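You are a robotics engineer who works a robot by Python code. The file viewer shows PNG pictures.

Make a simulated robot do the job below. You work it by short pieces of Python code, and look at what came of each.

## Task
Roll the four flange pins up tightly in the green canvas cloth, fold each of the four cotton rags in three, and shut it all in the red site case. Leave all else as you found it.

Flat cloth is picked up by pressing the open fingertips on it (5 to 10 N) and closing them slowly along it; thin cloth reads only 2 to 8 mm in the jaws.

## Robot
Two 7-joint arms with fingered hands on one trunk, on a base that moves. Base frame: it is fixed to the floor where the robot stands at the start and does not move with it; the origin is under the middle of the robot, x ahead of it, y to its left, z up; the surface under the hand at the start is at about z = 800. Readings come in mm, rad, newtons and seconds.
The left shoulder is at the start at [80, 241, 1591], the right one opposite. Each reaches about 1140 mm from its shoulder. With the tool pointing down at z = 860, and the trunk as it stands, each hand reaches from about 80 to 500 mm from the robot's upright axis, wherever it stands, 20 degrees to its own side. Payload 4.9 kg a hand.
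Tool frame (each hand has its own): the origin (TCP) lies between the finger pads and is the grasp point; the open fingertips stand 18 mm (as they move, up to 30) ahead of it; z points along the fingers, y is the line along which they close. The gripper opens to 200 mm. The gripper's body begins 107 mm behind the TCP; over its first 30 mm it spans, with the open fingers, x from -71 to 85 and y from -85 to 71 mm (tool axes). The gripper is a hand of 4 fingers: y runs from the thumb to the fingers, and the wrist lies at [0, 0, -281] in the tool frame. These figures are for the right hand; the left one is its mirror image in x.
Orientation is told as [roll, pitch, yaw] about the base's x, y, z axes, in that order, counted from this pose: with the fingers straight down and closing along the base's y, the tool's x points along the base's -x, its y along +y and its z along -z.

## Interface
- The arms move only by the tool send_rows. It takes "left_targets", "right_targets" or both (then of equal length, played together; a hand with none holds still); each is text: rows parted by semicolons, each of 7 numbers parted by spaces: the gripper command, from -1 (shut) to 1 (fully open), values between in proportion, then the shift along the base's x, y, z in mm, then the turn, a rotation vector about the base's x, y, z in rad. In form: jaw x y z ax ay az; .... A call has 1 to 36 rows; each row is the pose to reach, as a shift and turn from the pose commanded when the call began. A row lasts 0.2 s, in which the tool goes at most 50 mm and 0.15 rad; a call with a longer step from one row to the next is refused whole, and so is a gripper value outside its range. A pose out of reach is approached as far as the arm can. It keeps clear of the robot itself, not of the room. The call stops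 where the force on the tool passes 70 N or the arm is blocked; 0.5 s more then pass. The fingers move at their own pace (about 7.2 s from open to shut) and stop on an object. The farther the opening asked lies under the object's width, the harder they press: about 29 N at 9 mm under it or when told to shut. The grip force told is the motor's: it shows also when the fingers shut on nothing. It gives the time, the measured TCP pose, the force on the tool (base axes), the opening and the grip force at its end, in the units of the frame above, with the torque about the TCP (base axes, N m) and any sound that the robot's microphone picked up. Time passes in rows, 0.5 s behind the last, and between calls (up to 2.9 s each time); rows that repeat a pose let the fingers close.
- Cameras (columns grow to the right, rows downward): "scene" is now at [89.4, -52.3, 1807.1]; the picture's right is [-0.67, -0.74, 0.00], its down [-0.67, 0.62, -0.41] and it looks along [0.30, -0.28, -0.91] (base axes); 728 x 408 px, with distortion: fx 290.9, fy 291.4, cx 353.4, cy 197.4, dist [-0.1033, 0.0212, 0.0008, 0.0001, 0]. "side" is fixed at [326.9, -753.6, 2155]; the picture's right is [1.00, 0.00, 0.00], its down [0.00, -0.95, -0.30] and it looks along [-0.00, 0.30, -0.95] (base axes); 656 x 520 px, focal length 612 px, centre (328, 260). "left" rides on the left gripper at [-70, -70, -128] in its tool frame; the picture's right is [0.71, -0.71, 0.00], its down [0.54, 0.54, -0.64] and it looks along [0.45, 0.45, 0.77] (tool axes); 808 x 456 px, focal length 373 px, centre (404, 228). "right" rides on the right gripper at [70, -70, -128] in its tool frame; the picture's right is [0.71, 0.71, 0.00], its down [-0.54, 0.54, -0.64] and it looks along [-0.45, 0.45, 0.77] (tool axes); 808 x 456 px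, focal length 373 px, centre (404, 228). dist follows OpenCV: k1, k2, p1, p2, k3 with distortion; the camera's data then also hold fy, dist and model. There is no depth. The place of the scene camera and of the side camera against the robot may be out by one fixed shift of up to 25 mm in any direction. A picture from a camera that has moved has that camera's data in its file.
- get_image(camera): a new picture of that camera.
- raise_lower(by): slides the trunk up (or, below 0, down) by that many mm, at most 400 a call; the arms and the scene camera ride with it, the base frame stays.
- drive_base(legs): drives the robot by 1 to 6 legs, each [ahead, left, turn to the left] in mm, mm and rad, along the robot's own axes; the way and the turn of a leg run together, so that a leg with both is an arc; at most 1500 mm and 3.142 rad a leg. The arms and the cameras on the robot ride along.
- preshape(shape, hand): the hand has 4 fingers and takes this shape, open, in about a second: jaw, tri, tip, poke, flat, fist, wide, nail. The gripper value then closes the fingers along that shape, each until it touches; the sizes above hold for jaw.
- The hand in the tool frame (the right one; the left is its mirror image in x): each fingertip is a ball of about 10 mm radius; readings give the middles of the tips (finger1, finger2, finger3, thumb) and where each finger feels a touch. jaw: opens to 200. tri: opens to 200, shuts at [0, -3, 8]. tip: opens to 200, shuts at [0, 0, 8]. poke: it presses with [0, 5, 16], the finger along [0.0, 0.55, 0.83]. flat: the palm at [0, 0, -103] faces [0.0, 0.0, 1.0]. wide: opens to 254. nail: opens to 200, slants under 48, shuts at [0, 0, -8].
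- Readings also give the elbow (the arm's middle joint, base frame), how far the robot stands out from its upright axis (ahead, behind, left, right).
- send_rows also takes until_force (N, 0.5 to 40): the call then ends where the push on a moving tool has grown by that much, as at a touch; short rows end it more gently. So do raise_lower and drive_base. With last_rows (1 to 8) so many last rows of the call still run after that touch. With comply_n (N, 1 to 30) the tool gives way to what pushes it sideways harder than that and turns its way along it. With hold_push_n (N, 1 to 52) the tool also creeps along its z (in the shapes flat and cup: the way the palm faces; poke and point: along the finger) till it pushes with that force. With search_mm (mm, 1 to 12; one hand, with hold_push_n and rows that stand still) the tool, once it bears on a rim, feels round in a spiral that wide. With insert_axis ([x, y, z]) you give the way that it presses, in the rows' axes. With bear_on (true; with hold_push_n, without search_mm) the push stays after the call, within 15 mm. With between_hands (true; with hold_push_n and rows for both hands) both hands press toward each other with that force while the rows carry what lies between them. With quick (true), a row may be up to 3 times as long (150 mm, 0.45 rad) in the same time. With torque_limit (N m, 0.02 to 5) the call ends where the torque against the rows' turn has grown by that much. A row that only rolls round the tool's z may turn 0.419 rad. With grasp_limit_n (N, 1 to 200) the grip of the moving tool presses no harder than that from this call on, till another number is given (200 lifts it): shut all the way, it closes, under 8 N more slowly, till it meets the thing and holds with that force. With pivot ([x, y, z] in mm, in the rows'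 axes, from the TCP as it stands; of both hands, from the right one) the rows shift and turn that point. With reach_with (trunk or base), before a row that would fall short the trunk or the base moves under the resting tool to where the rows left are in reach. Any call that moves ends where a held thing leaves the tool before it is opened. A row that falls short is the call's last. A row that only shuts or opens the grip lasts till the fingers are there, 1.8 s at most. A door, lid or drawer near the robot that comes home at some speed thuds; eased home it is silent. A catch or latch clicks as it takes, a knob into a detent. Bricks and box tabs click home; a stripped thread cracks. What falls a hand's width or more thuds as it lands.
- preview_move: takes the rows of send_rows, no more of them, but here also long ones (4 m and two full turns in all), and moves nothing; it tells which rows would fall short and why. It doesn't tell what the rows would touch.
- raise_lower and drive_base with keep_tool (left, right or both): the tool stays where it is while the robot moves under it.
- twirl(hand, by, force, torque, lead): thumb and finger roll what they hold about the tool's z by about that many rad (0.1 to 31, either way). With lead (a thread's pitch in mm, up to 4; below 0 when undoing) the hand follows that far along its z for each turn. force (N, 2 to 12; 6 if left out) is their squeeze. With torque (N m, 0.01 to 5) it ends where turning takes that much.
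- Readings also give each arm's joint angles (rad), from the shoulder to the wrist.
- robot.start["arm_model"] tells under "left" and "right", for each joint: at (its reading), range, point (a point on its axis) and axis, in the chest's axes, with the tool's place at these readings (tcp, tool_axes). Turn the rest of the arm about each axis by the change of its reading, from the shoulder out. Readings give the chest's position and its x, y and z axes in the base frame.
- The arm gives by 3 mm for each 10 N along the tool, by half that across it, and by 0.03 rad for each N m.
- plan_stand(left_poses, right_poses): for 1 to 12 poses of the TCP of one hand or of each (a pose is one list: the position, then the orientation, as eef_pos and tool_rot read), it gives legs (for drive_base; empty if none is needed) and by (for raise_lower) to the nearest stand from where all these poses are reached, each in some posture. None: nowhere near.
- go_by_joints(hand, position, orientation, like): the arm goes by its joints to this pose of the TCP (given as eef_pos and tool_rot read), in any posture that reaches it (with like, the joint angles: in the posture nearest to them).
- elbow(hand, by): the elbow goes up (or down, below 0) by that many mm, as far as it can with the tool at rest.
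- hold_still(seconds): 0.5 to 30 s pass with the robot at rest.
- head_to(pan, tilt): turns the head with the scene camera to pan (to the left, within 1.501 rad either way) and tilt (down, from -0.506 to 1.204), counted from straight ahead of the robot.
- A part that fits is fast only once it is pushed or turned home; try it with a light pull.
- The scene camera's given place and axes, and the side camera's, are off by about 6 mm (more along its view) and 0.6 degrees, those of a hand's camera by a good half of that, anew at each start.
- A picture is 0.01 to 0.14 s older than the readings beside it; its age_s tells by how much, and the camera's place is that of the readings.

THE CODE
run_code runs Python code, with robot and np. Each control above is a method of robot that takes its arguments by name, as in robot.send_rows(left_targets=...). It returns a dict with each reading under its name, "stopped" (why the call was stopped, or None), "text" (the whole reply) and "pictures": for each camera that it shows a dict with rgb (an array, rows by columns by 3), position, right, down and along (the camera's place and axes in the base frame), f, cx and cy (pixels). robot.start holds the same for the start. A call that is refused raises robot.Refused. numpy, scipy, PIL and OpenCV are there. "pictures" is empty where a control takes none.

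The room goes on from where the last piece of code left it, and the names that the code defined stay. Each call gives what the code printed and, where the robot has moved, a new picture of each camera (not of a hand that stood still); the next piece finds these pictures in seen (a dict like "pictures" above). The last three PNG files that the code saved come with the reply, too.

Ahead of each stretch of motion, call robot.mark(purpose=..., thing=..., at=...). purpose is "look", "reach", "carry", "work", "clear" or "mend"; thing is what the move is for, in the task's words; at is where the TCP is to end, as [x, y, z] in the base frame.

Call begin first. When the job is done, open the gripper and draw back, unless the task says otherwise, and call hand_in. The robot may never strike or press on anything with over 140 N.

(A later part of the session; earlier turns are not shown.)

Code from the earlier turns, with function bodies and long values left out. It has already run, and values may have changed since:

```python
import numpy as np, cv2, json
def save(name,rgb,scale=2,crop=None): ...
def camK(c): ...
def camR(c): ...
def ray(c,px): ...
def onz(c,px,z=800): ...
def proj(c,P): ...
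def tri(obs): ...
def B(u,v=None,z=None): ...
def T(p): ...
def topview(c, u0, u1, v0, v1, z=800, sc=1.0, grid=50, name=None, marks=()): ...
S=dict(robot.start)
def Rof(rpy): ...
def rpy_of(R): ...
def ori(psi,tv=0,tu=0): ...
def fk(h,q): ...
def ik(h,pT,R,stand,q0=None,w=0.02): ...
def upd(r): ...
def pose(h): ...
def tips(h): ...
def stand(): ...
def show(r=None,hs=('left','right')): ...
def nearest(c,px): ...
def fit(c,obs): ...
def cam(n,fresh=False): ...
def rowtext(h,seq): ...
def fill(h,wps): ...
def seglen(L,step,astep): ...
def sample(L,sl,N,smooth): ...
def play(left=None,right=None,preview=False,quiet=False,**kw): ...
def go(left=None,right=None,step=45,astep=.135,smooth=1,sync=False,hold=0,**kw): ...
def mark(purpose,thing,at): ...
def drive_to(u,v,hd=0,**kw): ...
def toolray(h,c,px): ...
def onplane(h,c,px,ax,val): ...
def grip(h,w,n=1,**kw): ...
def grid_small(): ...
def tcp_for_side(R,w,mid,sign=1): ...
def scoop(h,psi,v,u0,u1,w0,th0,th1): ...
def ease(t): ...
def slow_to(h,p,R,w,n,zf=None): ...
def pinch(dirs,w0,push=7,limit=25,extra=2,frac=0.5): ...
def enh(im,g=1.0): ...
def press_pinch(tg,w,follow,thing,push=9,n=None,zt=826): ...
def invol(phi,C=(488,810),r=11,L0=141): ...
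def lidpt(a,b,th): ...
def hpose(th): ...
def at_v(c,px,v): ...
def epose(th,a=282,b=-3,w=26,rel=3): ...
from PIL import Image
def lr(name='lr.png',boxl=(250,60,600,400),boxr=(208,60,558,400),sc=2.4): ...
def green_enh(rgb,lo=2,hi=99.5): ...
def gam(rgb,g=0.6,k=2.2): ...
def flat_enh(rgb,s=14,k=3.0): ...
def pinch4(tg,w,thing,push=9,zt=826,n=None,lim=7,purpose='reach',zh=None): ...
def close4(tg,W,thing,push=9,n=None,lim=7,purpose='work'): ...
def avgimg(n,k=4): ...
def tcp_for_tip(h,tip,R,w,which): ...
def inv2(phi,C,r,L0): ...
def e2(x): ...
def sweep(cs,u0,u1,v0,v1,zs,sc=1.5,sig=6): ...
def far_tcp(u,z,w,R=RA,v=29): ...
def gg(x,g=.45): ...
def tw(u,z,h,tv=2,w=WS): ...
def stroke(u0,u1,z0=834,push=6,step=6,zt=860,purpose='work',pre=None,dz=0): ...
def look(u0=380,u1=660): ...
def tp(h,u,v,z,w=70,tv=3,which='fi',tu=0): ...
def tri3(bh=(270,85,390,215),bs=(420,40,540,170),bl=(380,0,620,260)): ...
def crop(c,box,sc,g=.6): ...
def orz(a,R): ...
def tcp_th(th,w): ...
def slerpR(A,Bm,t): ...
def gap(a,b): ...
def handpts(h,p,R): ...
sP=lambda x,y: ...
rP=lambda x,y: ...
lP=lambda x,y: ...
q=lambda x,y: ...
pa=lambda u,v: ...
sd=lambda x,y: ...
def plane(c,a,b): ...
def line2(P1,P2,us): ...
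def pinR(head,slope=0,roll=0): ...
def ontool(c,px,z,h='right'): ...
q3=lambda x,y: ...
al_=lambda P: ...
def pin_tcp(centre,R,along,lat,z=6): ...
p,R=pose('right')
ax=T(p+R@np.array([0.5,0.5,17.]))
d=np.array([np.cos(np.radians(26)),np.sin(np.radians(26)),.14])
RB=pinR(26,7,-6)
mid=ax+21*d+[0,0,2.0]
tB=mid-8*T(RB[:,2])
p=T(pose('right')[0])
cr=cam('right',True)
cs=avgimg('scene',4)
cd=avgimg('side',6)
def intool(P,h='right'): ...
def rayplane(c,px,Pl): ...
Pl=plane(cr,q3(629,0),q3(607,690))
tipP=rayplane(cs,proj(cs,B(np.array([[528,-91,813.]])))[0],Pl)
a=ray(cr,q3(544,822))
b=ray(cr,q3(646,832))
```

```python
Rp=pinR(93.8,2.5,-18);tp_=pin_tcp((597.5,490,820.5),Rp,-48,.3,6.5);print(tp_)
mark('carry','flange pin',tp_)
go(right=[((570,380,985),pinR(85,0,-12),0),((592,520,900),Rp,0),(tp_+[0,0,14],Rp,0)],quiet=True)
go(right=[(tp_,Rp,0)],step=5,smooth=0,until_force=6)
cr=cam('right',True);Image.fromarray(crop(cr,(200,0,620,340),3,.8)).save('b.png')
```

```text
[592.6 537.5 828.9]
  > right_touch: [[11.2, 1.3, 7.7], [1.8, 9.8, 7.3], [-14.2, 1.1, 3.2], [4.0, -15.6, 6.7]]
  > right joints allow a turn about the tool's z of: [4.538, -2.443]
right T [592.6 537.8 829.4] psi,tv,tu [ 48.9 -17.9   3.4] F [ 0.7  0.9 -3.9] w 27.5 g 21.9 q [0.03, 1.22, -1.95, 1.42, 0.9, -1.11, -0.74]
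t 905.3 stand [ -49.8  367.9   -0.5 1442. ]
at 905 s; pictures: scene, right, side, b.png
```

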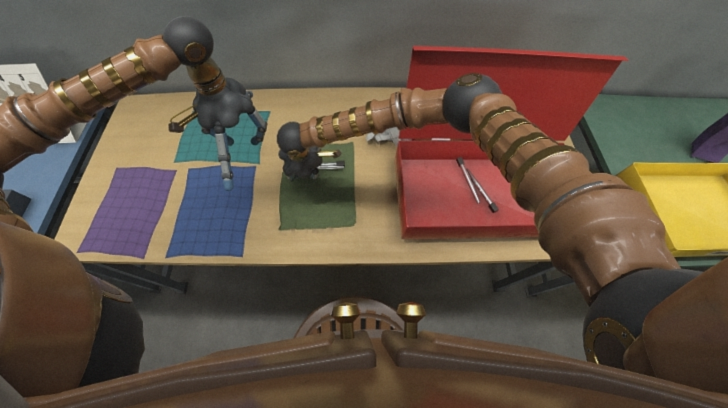

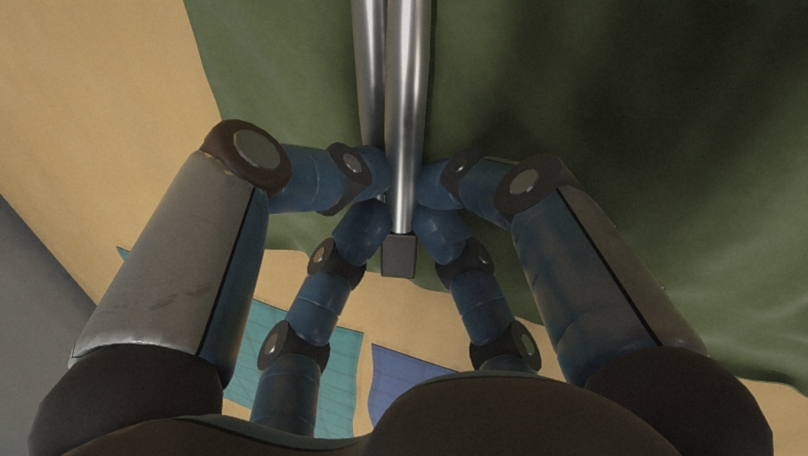

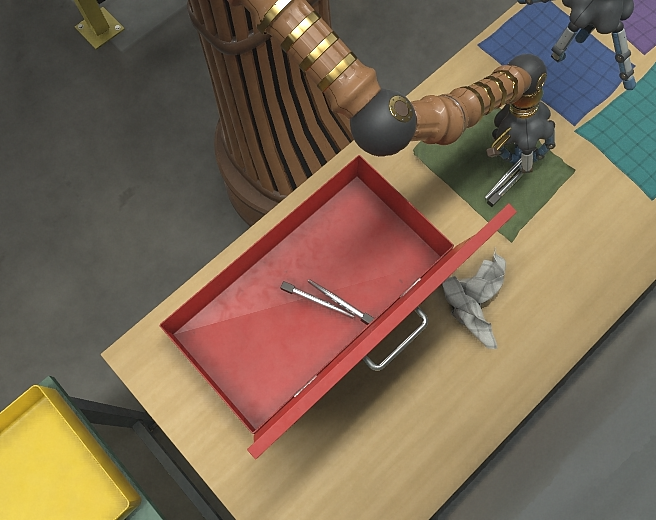

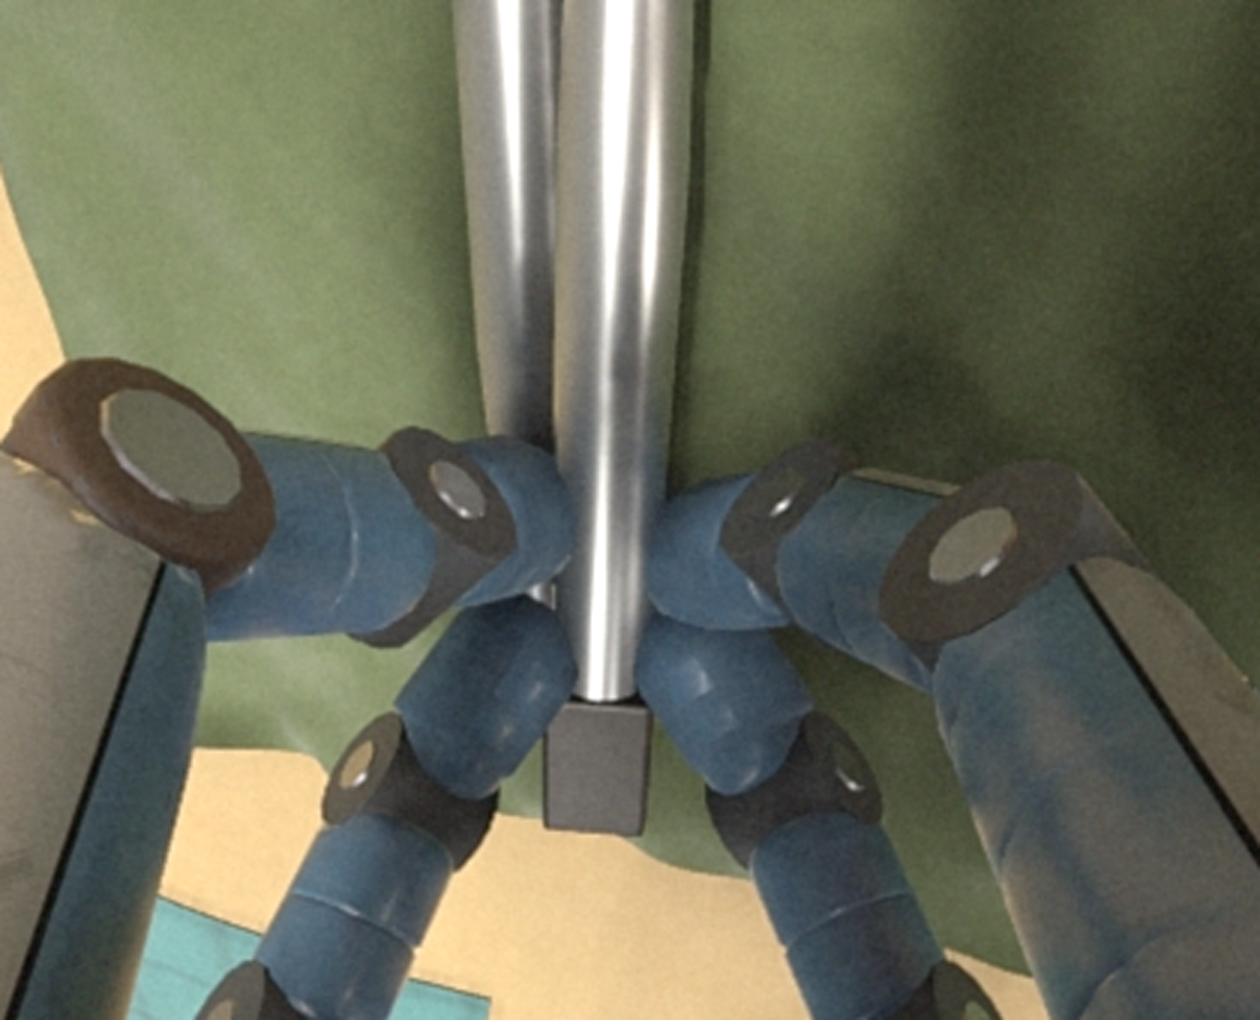

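```python
go(right=[(tp_+[0,0,-3],Rp,0)],step=3,smooth=0,until_force=6,quiet=True)
mark('clear','flange pin',tp_+[0,0,80])
p=T(pose('right')[0])
play(right=[(p,Rp,32),(p,Rp,37),(p+[0,0,2],Rp,42),(p+[-2,0,10],Rp,42),(p+[-5,-12,35],pinR(93,1,-12),42),(p+[-5,-40,70],pinR(92,0,-6),42)],quiet=True)
cr=cam('right',True);Image.fromarray(gg(topview(cr,540,680,380,630,z=811,sc=5,grid=20),.8)).save('b.png')
RD=pinR(21.5,0,0);mid=np.array([484,-75,815.5]);tD=mid-8*T(RD[:,2])
mark('reach','flange pin',tD)
go(right=[((560,380,975),pinR(80,0,-3),42),((495,100,985),pinR(42,0,0),42),((484,-65,930),RD,42),(tD+[0,0,45],RD,42)])
cr=avgimg('right',3);Image.fromarray(gg(topview(cr,420,640,-120,30,z=813,sc=5,grid=20),.8)).save('a.png')
```

```text
> right joints allow a turn about the tool's z of: [4.363, -2.618]
right T [484.1 -73.5 868.5] psi,tv,tu [-23.1  -0.1  -0.2] F [-0.1  0.5 -0.3] w 41.4 g 0.1 q [1.32, 1.35, -2.08, 1.9, 1.16, -1.18, -0.46]
t 913.4 stand [ -49.8  367.9   -0.5 1441.8]
at 913 s; pictures: scene, right, side, b.png, a.png
```

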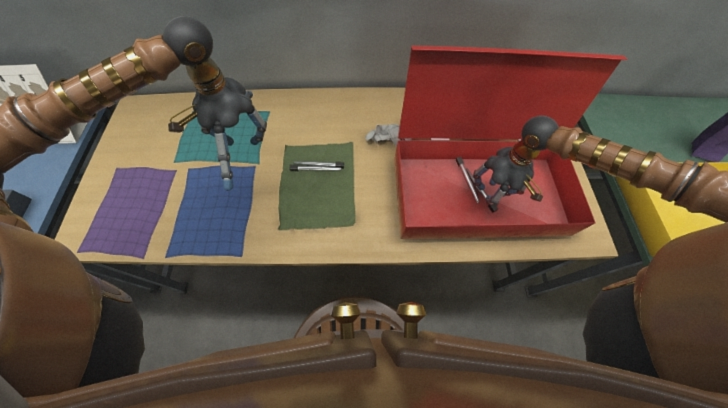

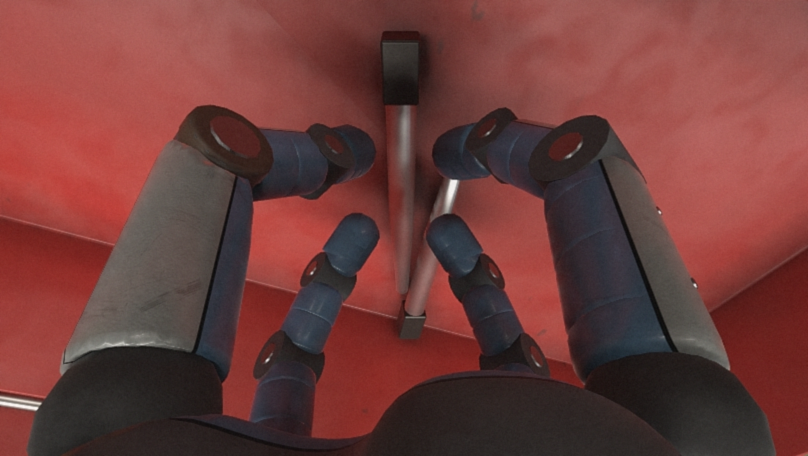

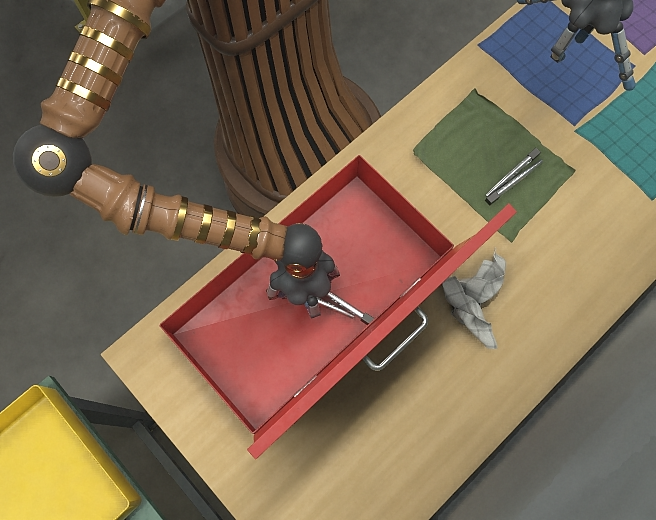

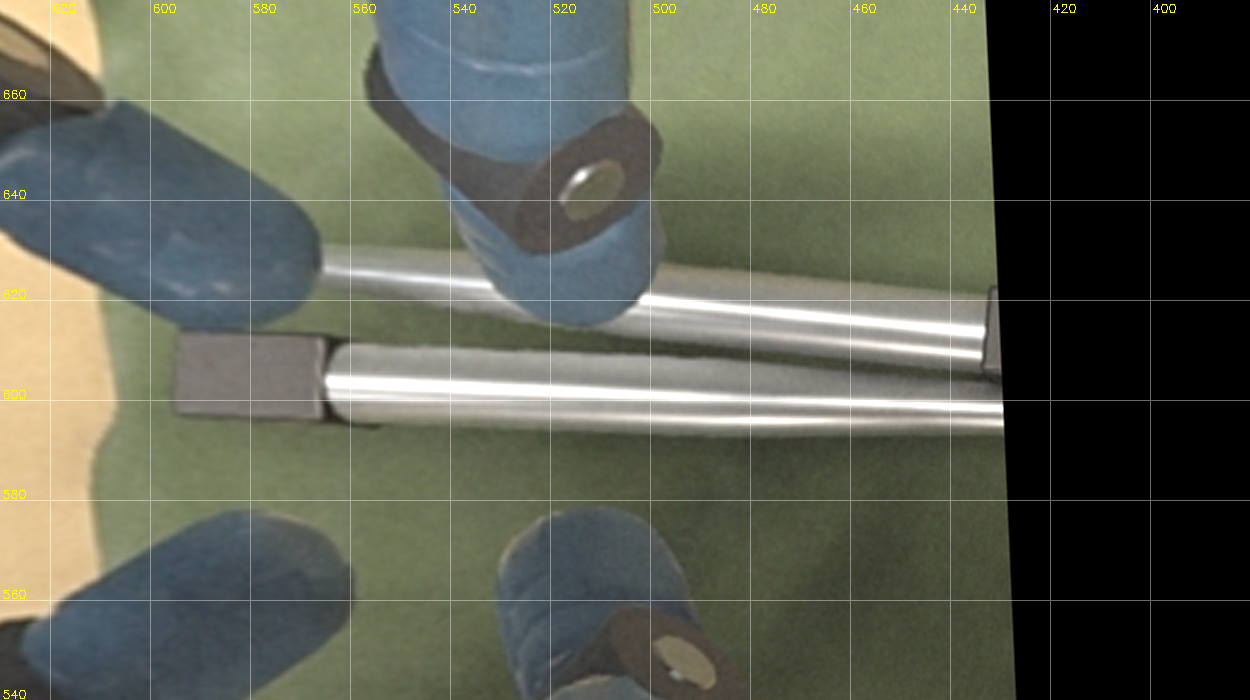

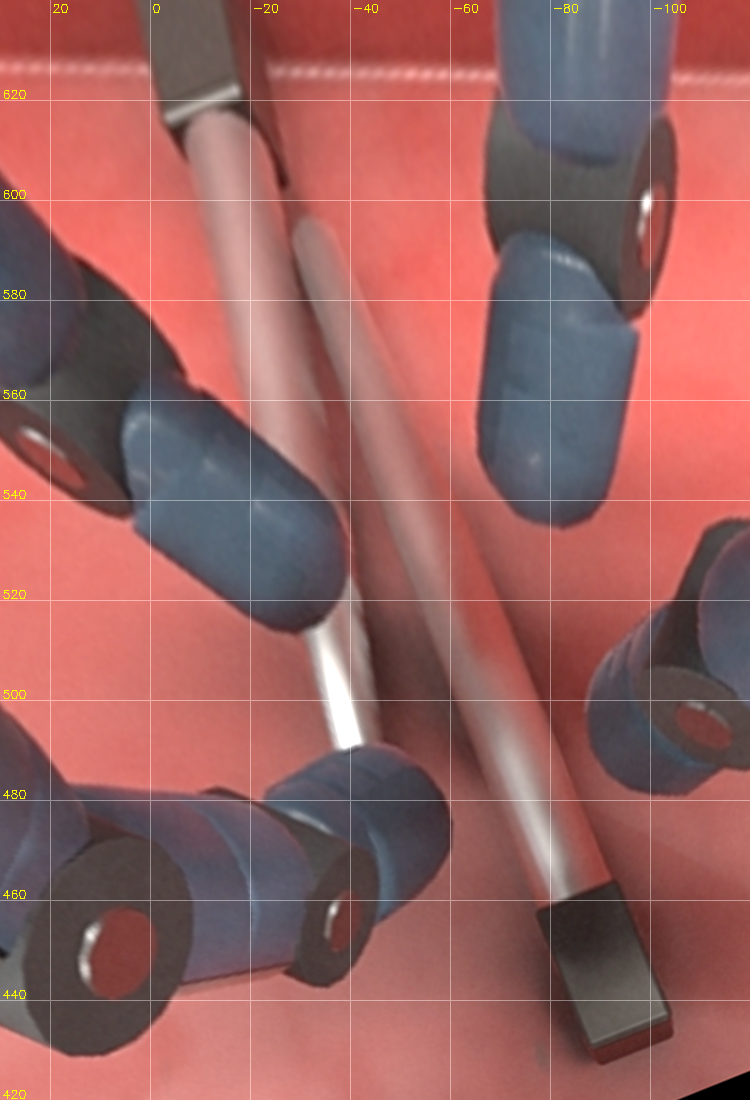

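```python
mid=np.array([478,-77.8,815.5]);tD=mid-8*T(RD[:,2])
go(right=[(tD+[0,0,12],RD,36)],step=20,smooth=0,quiet=True)
go(right=[(tD+[0,0,-1],RD,36)],step=5,smooth=0,until_force=9)
mark('work','flange pin',tD)
grip('right',0,2,grasp_limit_n=20)
print(S['right_fingertips'])
cr=cam('right',True);Image.fromarray(crop(cr,(200,0,620,340),3,.8)).save('b.png')
```

```text
> right_touch: [-, [3.5, 37.6, 9.9], -, [-0.2, -29.0, 20.5]]
  > right joints allow a turn about the tool's z of: [4.363, -2.793]
right T [477.9 -78.2 823.5] psi,tv,tu [-23.7   0.   -0.1] F [ 0.5 -0.2  1.1] w 36.3 g 0.0 q [1.32, 1.3, -2.13, 1.82, 1.12, -1.13, -0.47]
t 915.2 stand [ -49.8  367.9   -0.5 1442.2]
  > left_mean force: [-0.95, 0.86, -0.03]
  > right_mean force: [-0.24, 0.13, 1.21]
  > right_touch: [[13.2, 0.9, 7.2], [0.3, 12.1, 7.5], [-8.9, -0.8, 7.8], [3.4, -14.5, 7.6]]
  > right joints allow a turn about the tool's z of: [4.363, -2.793]
right T [477.4 -77.5 823.3] psi,tv,tu [-23.5   0.   -0.1] F [-1.4  1.1  0.3] w 21.6 g 19.9 q [1.32, 1.3, -2.13, 1.83, 1.12, -1.13, -0.47]
t 917.0 stand [ -49.8  367.9   -0.5 1442.2]
[[16.9, 4.7, 6.8], [4.6, 17.3, 5.3], [-12.2, -4.3, 4.1], [0.1, -19.1, 7.3]]
at 917 s; pictures: scene, right, side, b.png
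```

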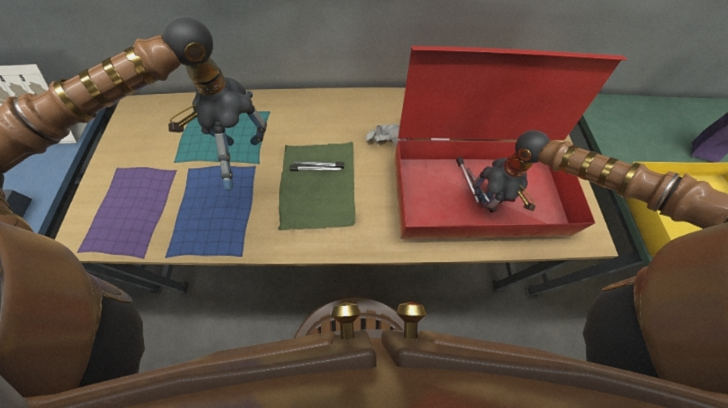

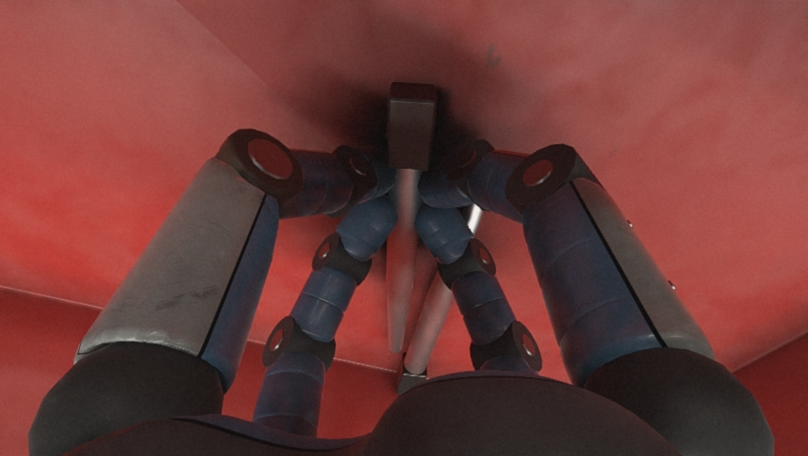

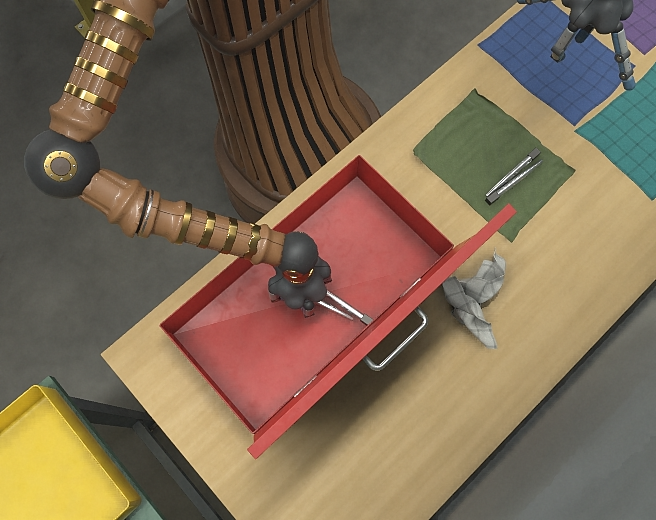

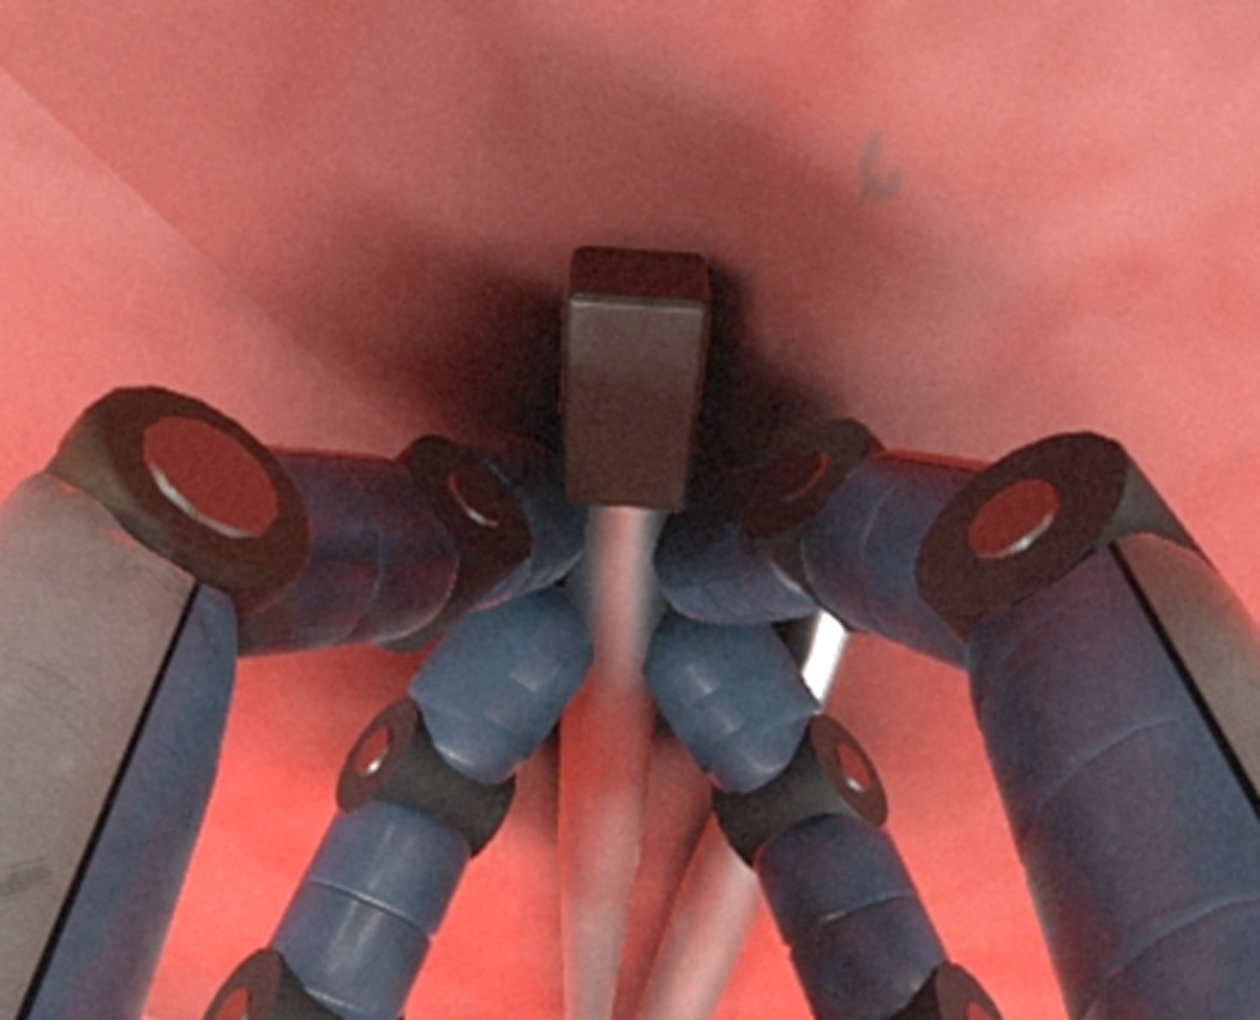

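```python
p=T(pose('right')[0])
mark('carry','flange pin',(580,452,830))
go(right=[(p+[0,-2,25],RD,0)],step=7,quiet=True)
go(right=[((480,-20,905),pinR(32,0,-3),0),((495,85,975),pinR(55,0,-6),0)],step=30)
print(S['right_fingertips'],S.get('right_touch'))
cr=cam('right',True);Image.fromarray(crop(cr,(200,0,620,400),3,.8)).save('b.png')
cs=avgimg('scene',4);cd=avgimg('side',6)
Image.fromarray(np.hstack([gg(topview(c,540,700,370,630,z=811,sc=3.6,grid=20),.7) for c in (cs,cd)])).save('a.png')
Image.fromarray(crop(cd,(300,150,440,290),9,.8)).save('c.png')
```

```text
> right_touch: [[12.5, 0.3, 6.9], [-1.2, 11.8, 11.5], [-10.5, -0.5, 12.3], [4.6, -13.9, 7.3]]
  > right joints allow a turn about the tool's z of: [4.014, -2.793]
right T [495.1  85.5 976. ] psi,tv,tu [ 9.6 -5.2 -3.3] F [ 0.3  0.  -4.4] w 21.4 g 20.3 q [1.06, 1.48, -1.99, 2.18, 1.13, -1.31, -0.53]
t 921.3 stand [ -49.8  367.9   -0.5 1442.7]
[[15.6, 5.8, 6.1], [2.9, 16.3, 5.8], [-14.3, -5.1, 5.1], [-0.4, -18.5, 6.2]] [[12.5, 0.3, 6.9], [-1.2, 11.8, 11.5], [-10.5, -0.5, 12.3], [4.6, -13.9, 7.3]]
at 921 s; pictures: scene, right, side, b.png, a.png, c.png
```

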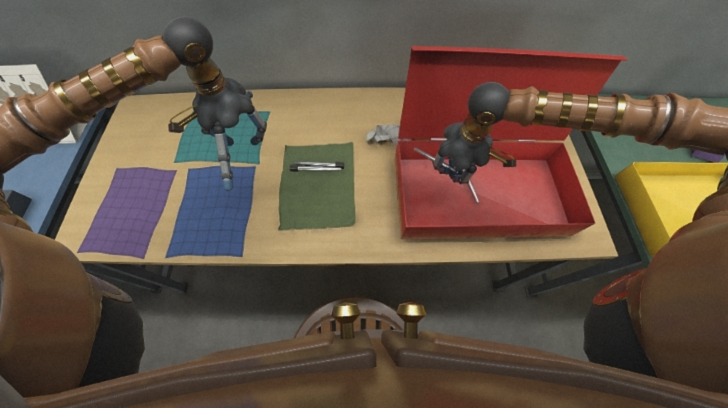

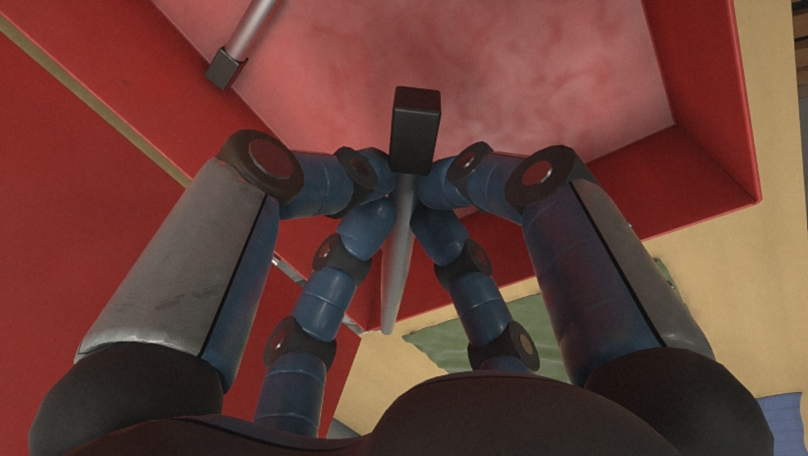

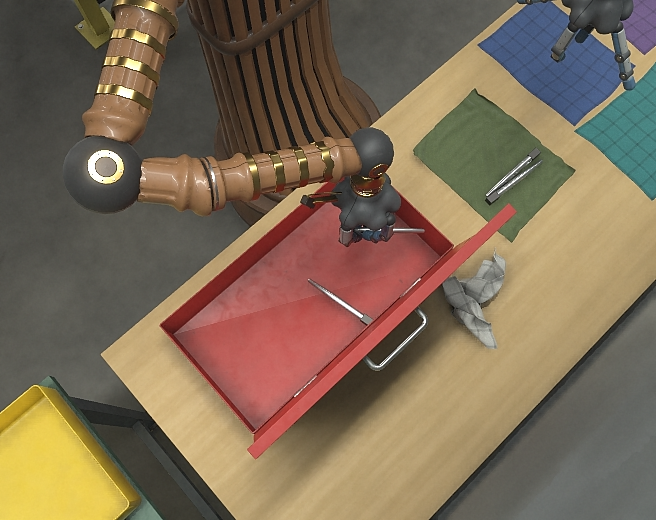

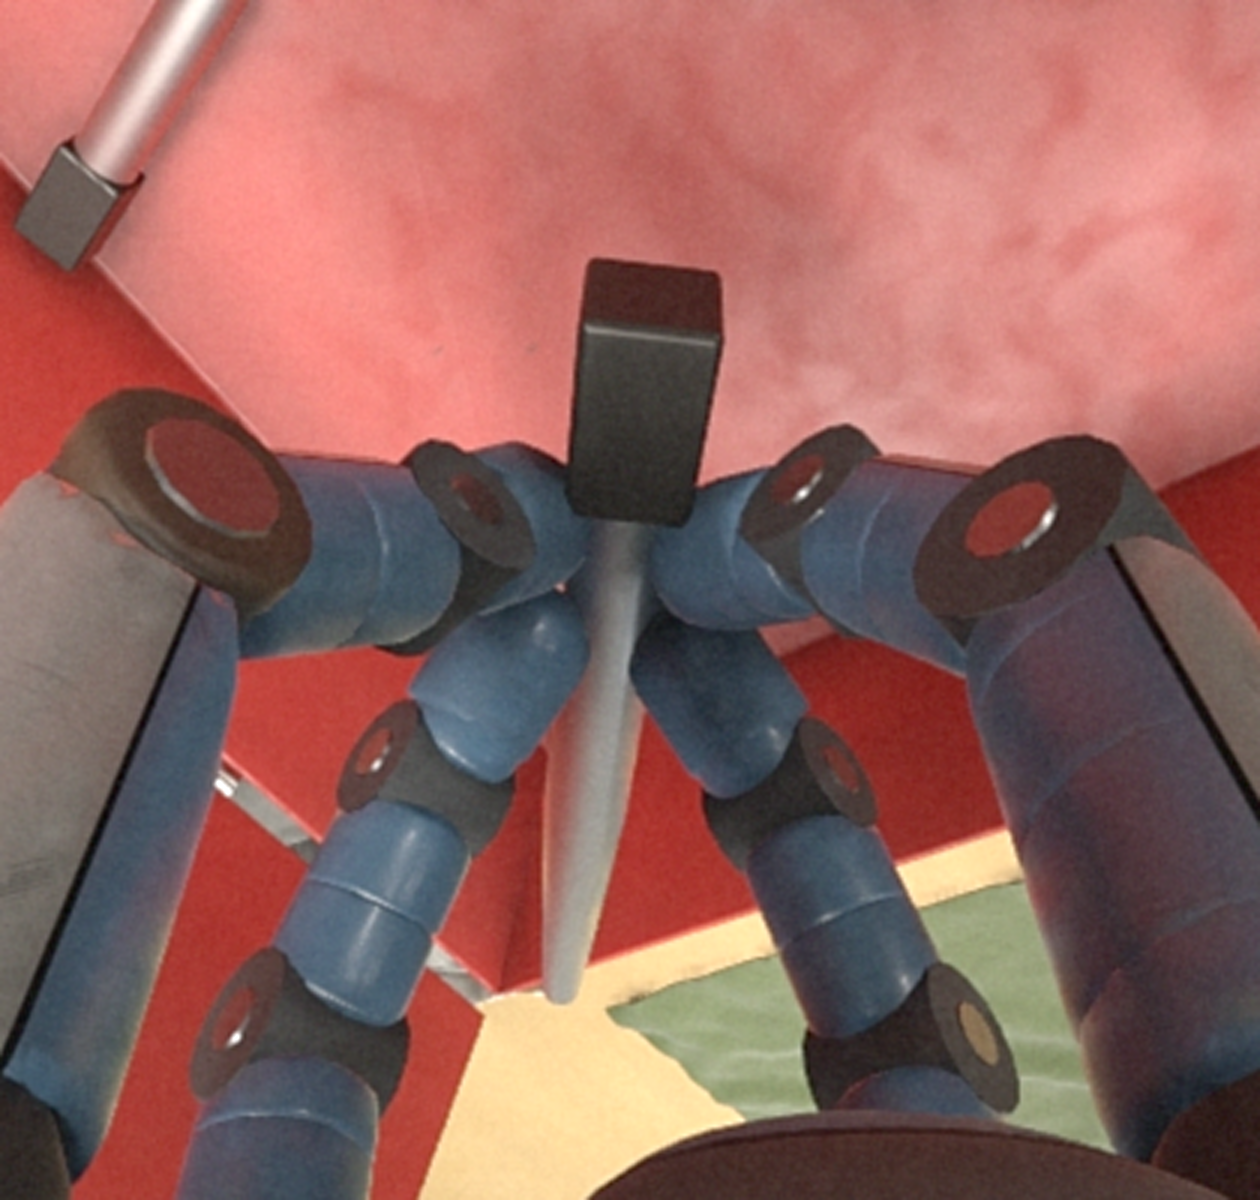

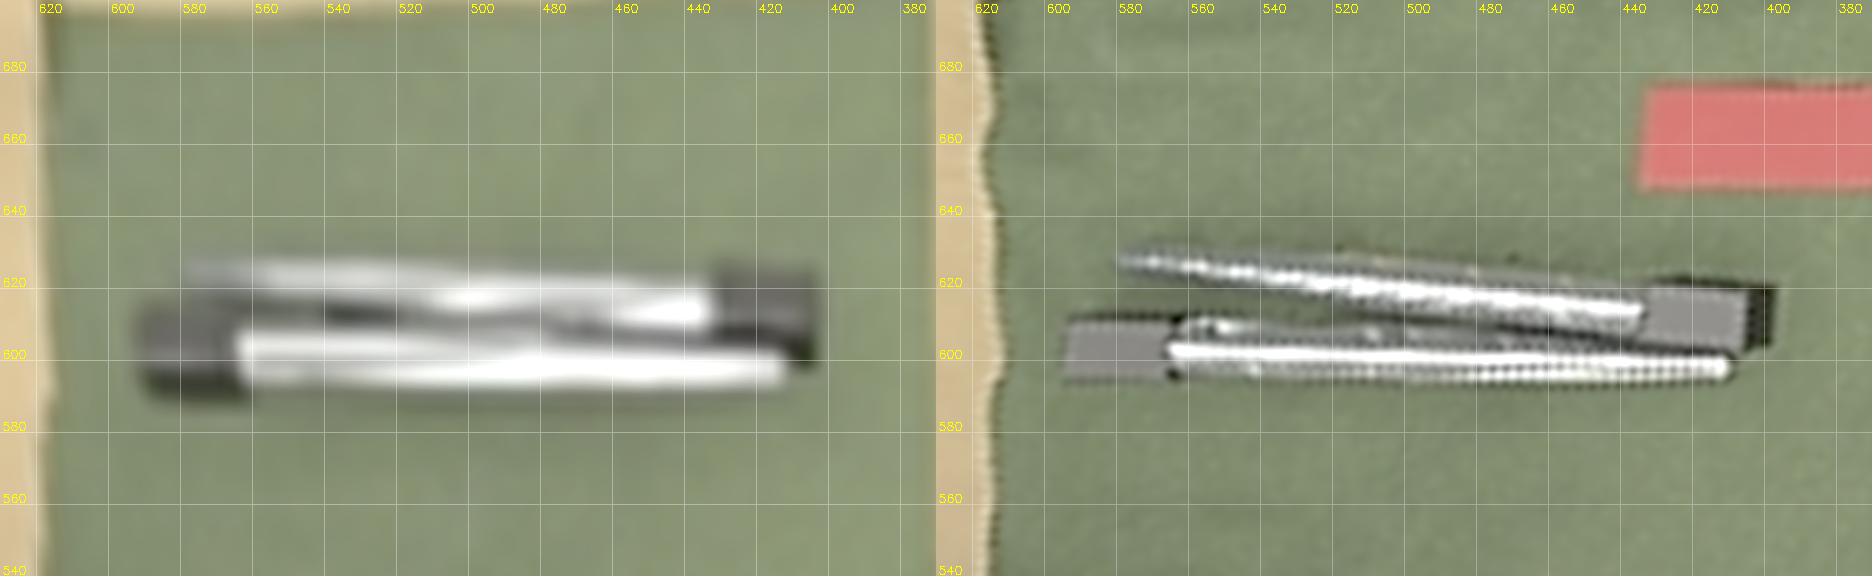

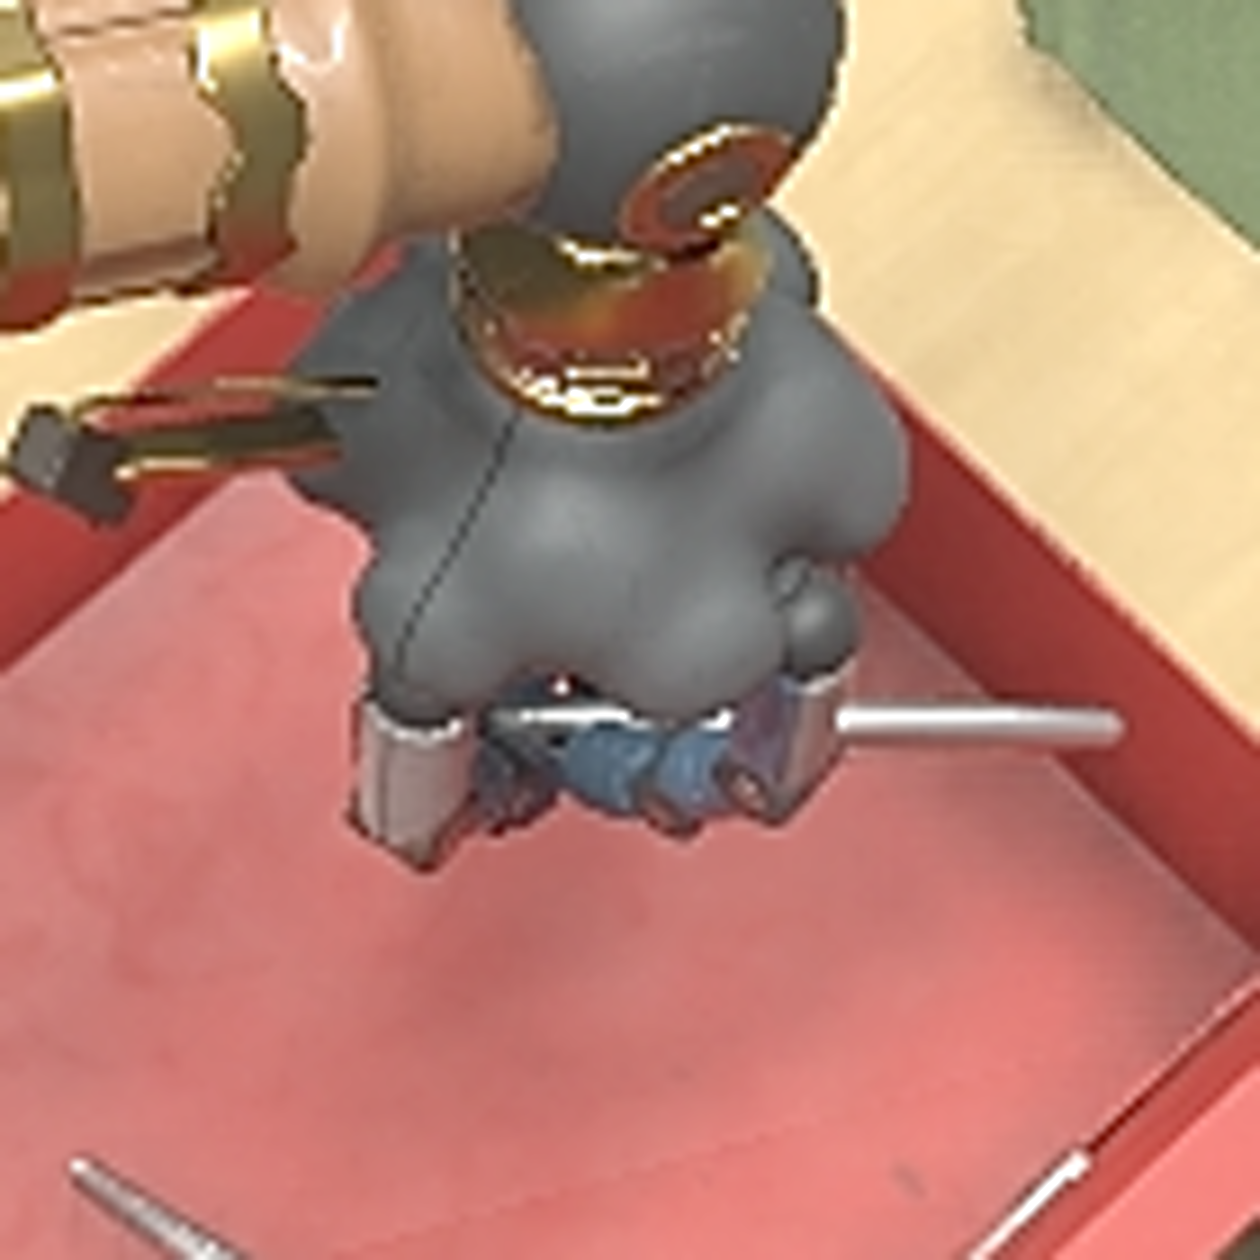

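```python
Pl=plane(cr,q3(652,300),q3(560,1000))
tp3=intool(rayplane(cd,(300+1125/9-.45,150+722/9-.45),Pl));print('tip',tp3.round(1))
a=ray(cr,q3(584,322));b=ray(cr,q3(720,337));hd=intool(np.array(cr['position'])+(a+b)/2*16.5/np.linalg.norm(a-b));print('head end top',hd.round(1))
hd=hd+[-1,0,8.5];ctr=(hd+tp3)/2;dv=tp3-hd;print(ctr.round(1),np.linalg.norm(dv),np.degrees(np.arctan2(dv[1],dv[0])),np.degrees(np.arctan2(dv[2],dv[0])))
```

```text
tip [129.5 -14.   15.6]
head end top [-45.    4.6   2.6]
[41.7 -4.7 13.3] 176.5428246625476 -6.056648424239615 1.4681044714455689
at 921 s; pictures: none, as the robot has not moved
```

```python
Rp=pinR(94,0,-12);tp_=pin_tcp((584,496,818),Rp,41.7,-4.7,13.3);print(tp_)
go(right=[((550,330,990),pinR(85,0,-10),0),((578,440,905),Rp,0),(tp_+[0,0,14],Rp,0)],step=40,quiet=True)
go(right=[(tp_,Rp,0)],step=5,smooth=0,until_force=5)
mark('clear','flange pin',tp_+[0,0,80])
p=T(pose('right')[0])
play(right=[(p,Rp,26),(p,Rp,31),(p+[0,0,3],Rp,36),(p+[-2,0,12],Rp,38),(p+[-5,-5,35],pinR(93,0,-9),38),(p+[-5,-15,70],pinR(92,0,-6),38)],quiet=True)
cr=cam('right',True);Image.fromarray(gg(topview(cr,540,680,370,630,z=811,sc=5,grid=20),.8)).save('b.png')
RC=pinR(11.5,0,0);mid=np.array([556,-25,815.5]);tC=mid-8*T(RC[:,2])
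mark('reach','flange pin',tC)
go(right=[((555,350,975),pinR(80,0,-3),38),((525,120,985),pinR(38,0,0),38),((548,-15,930),RC,38),(tC+[0,0,45],RC,38)])
cr=avgimg('right',3);Image.fromarray(gg(topview(cr,440,660,-100,50,z=813,sc=5,grid=20),.8)).save('a.png')
cs=avgimg('scene',4);cd=avgimg('side',6)
Image.fromarray(np.hstack([gg(topview(c,540,700,370,630,z=811,sc=3.6,grid=20),.7) for c in (cs,cd)])).save('c.png')
```

```text
[579.6 453.9 830. ]
  > right_touch: [[11.9, -0.1, 7.4], [-1.5, 11.5, 10.7], [-10.0, 0.0, 12.1], [4.1, -13.6, 7.7]]
  > right joints allow a turn about the tool's z of: [4.538, -2.269]
right T [579.3 453.7 829.8] psi,tv,tu [ 49.1 -11.7   0.7] F [-0.3  1.5 -3.3] w 21.6 g 20.1 q [0.2, 1.24, -1.98, 1.54, 0.99, -1.15, -0.85]
t 926.5 stand [ -49.8  367.9   -0.5 1442.2]
  > right joints allow a turn about the tool's z of: [4.014, -2.793]
right T [556.3 -25.1 868.6] psi,tv,tu [-33.5   0.4   0.1] F [ 1.   1.  -1.9] w 38.0 g 0.0 q [1.14, 1.29, -1.98, 1.74, 1.2, -1.24, -0.27]
t 932.8 stand [ -49.8  367.9   -0.5 1442. ]
at 933 s; pictures: scene, right, side, b.png, a.png, c.png
```

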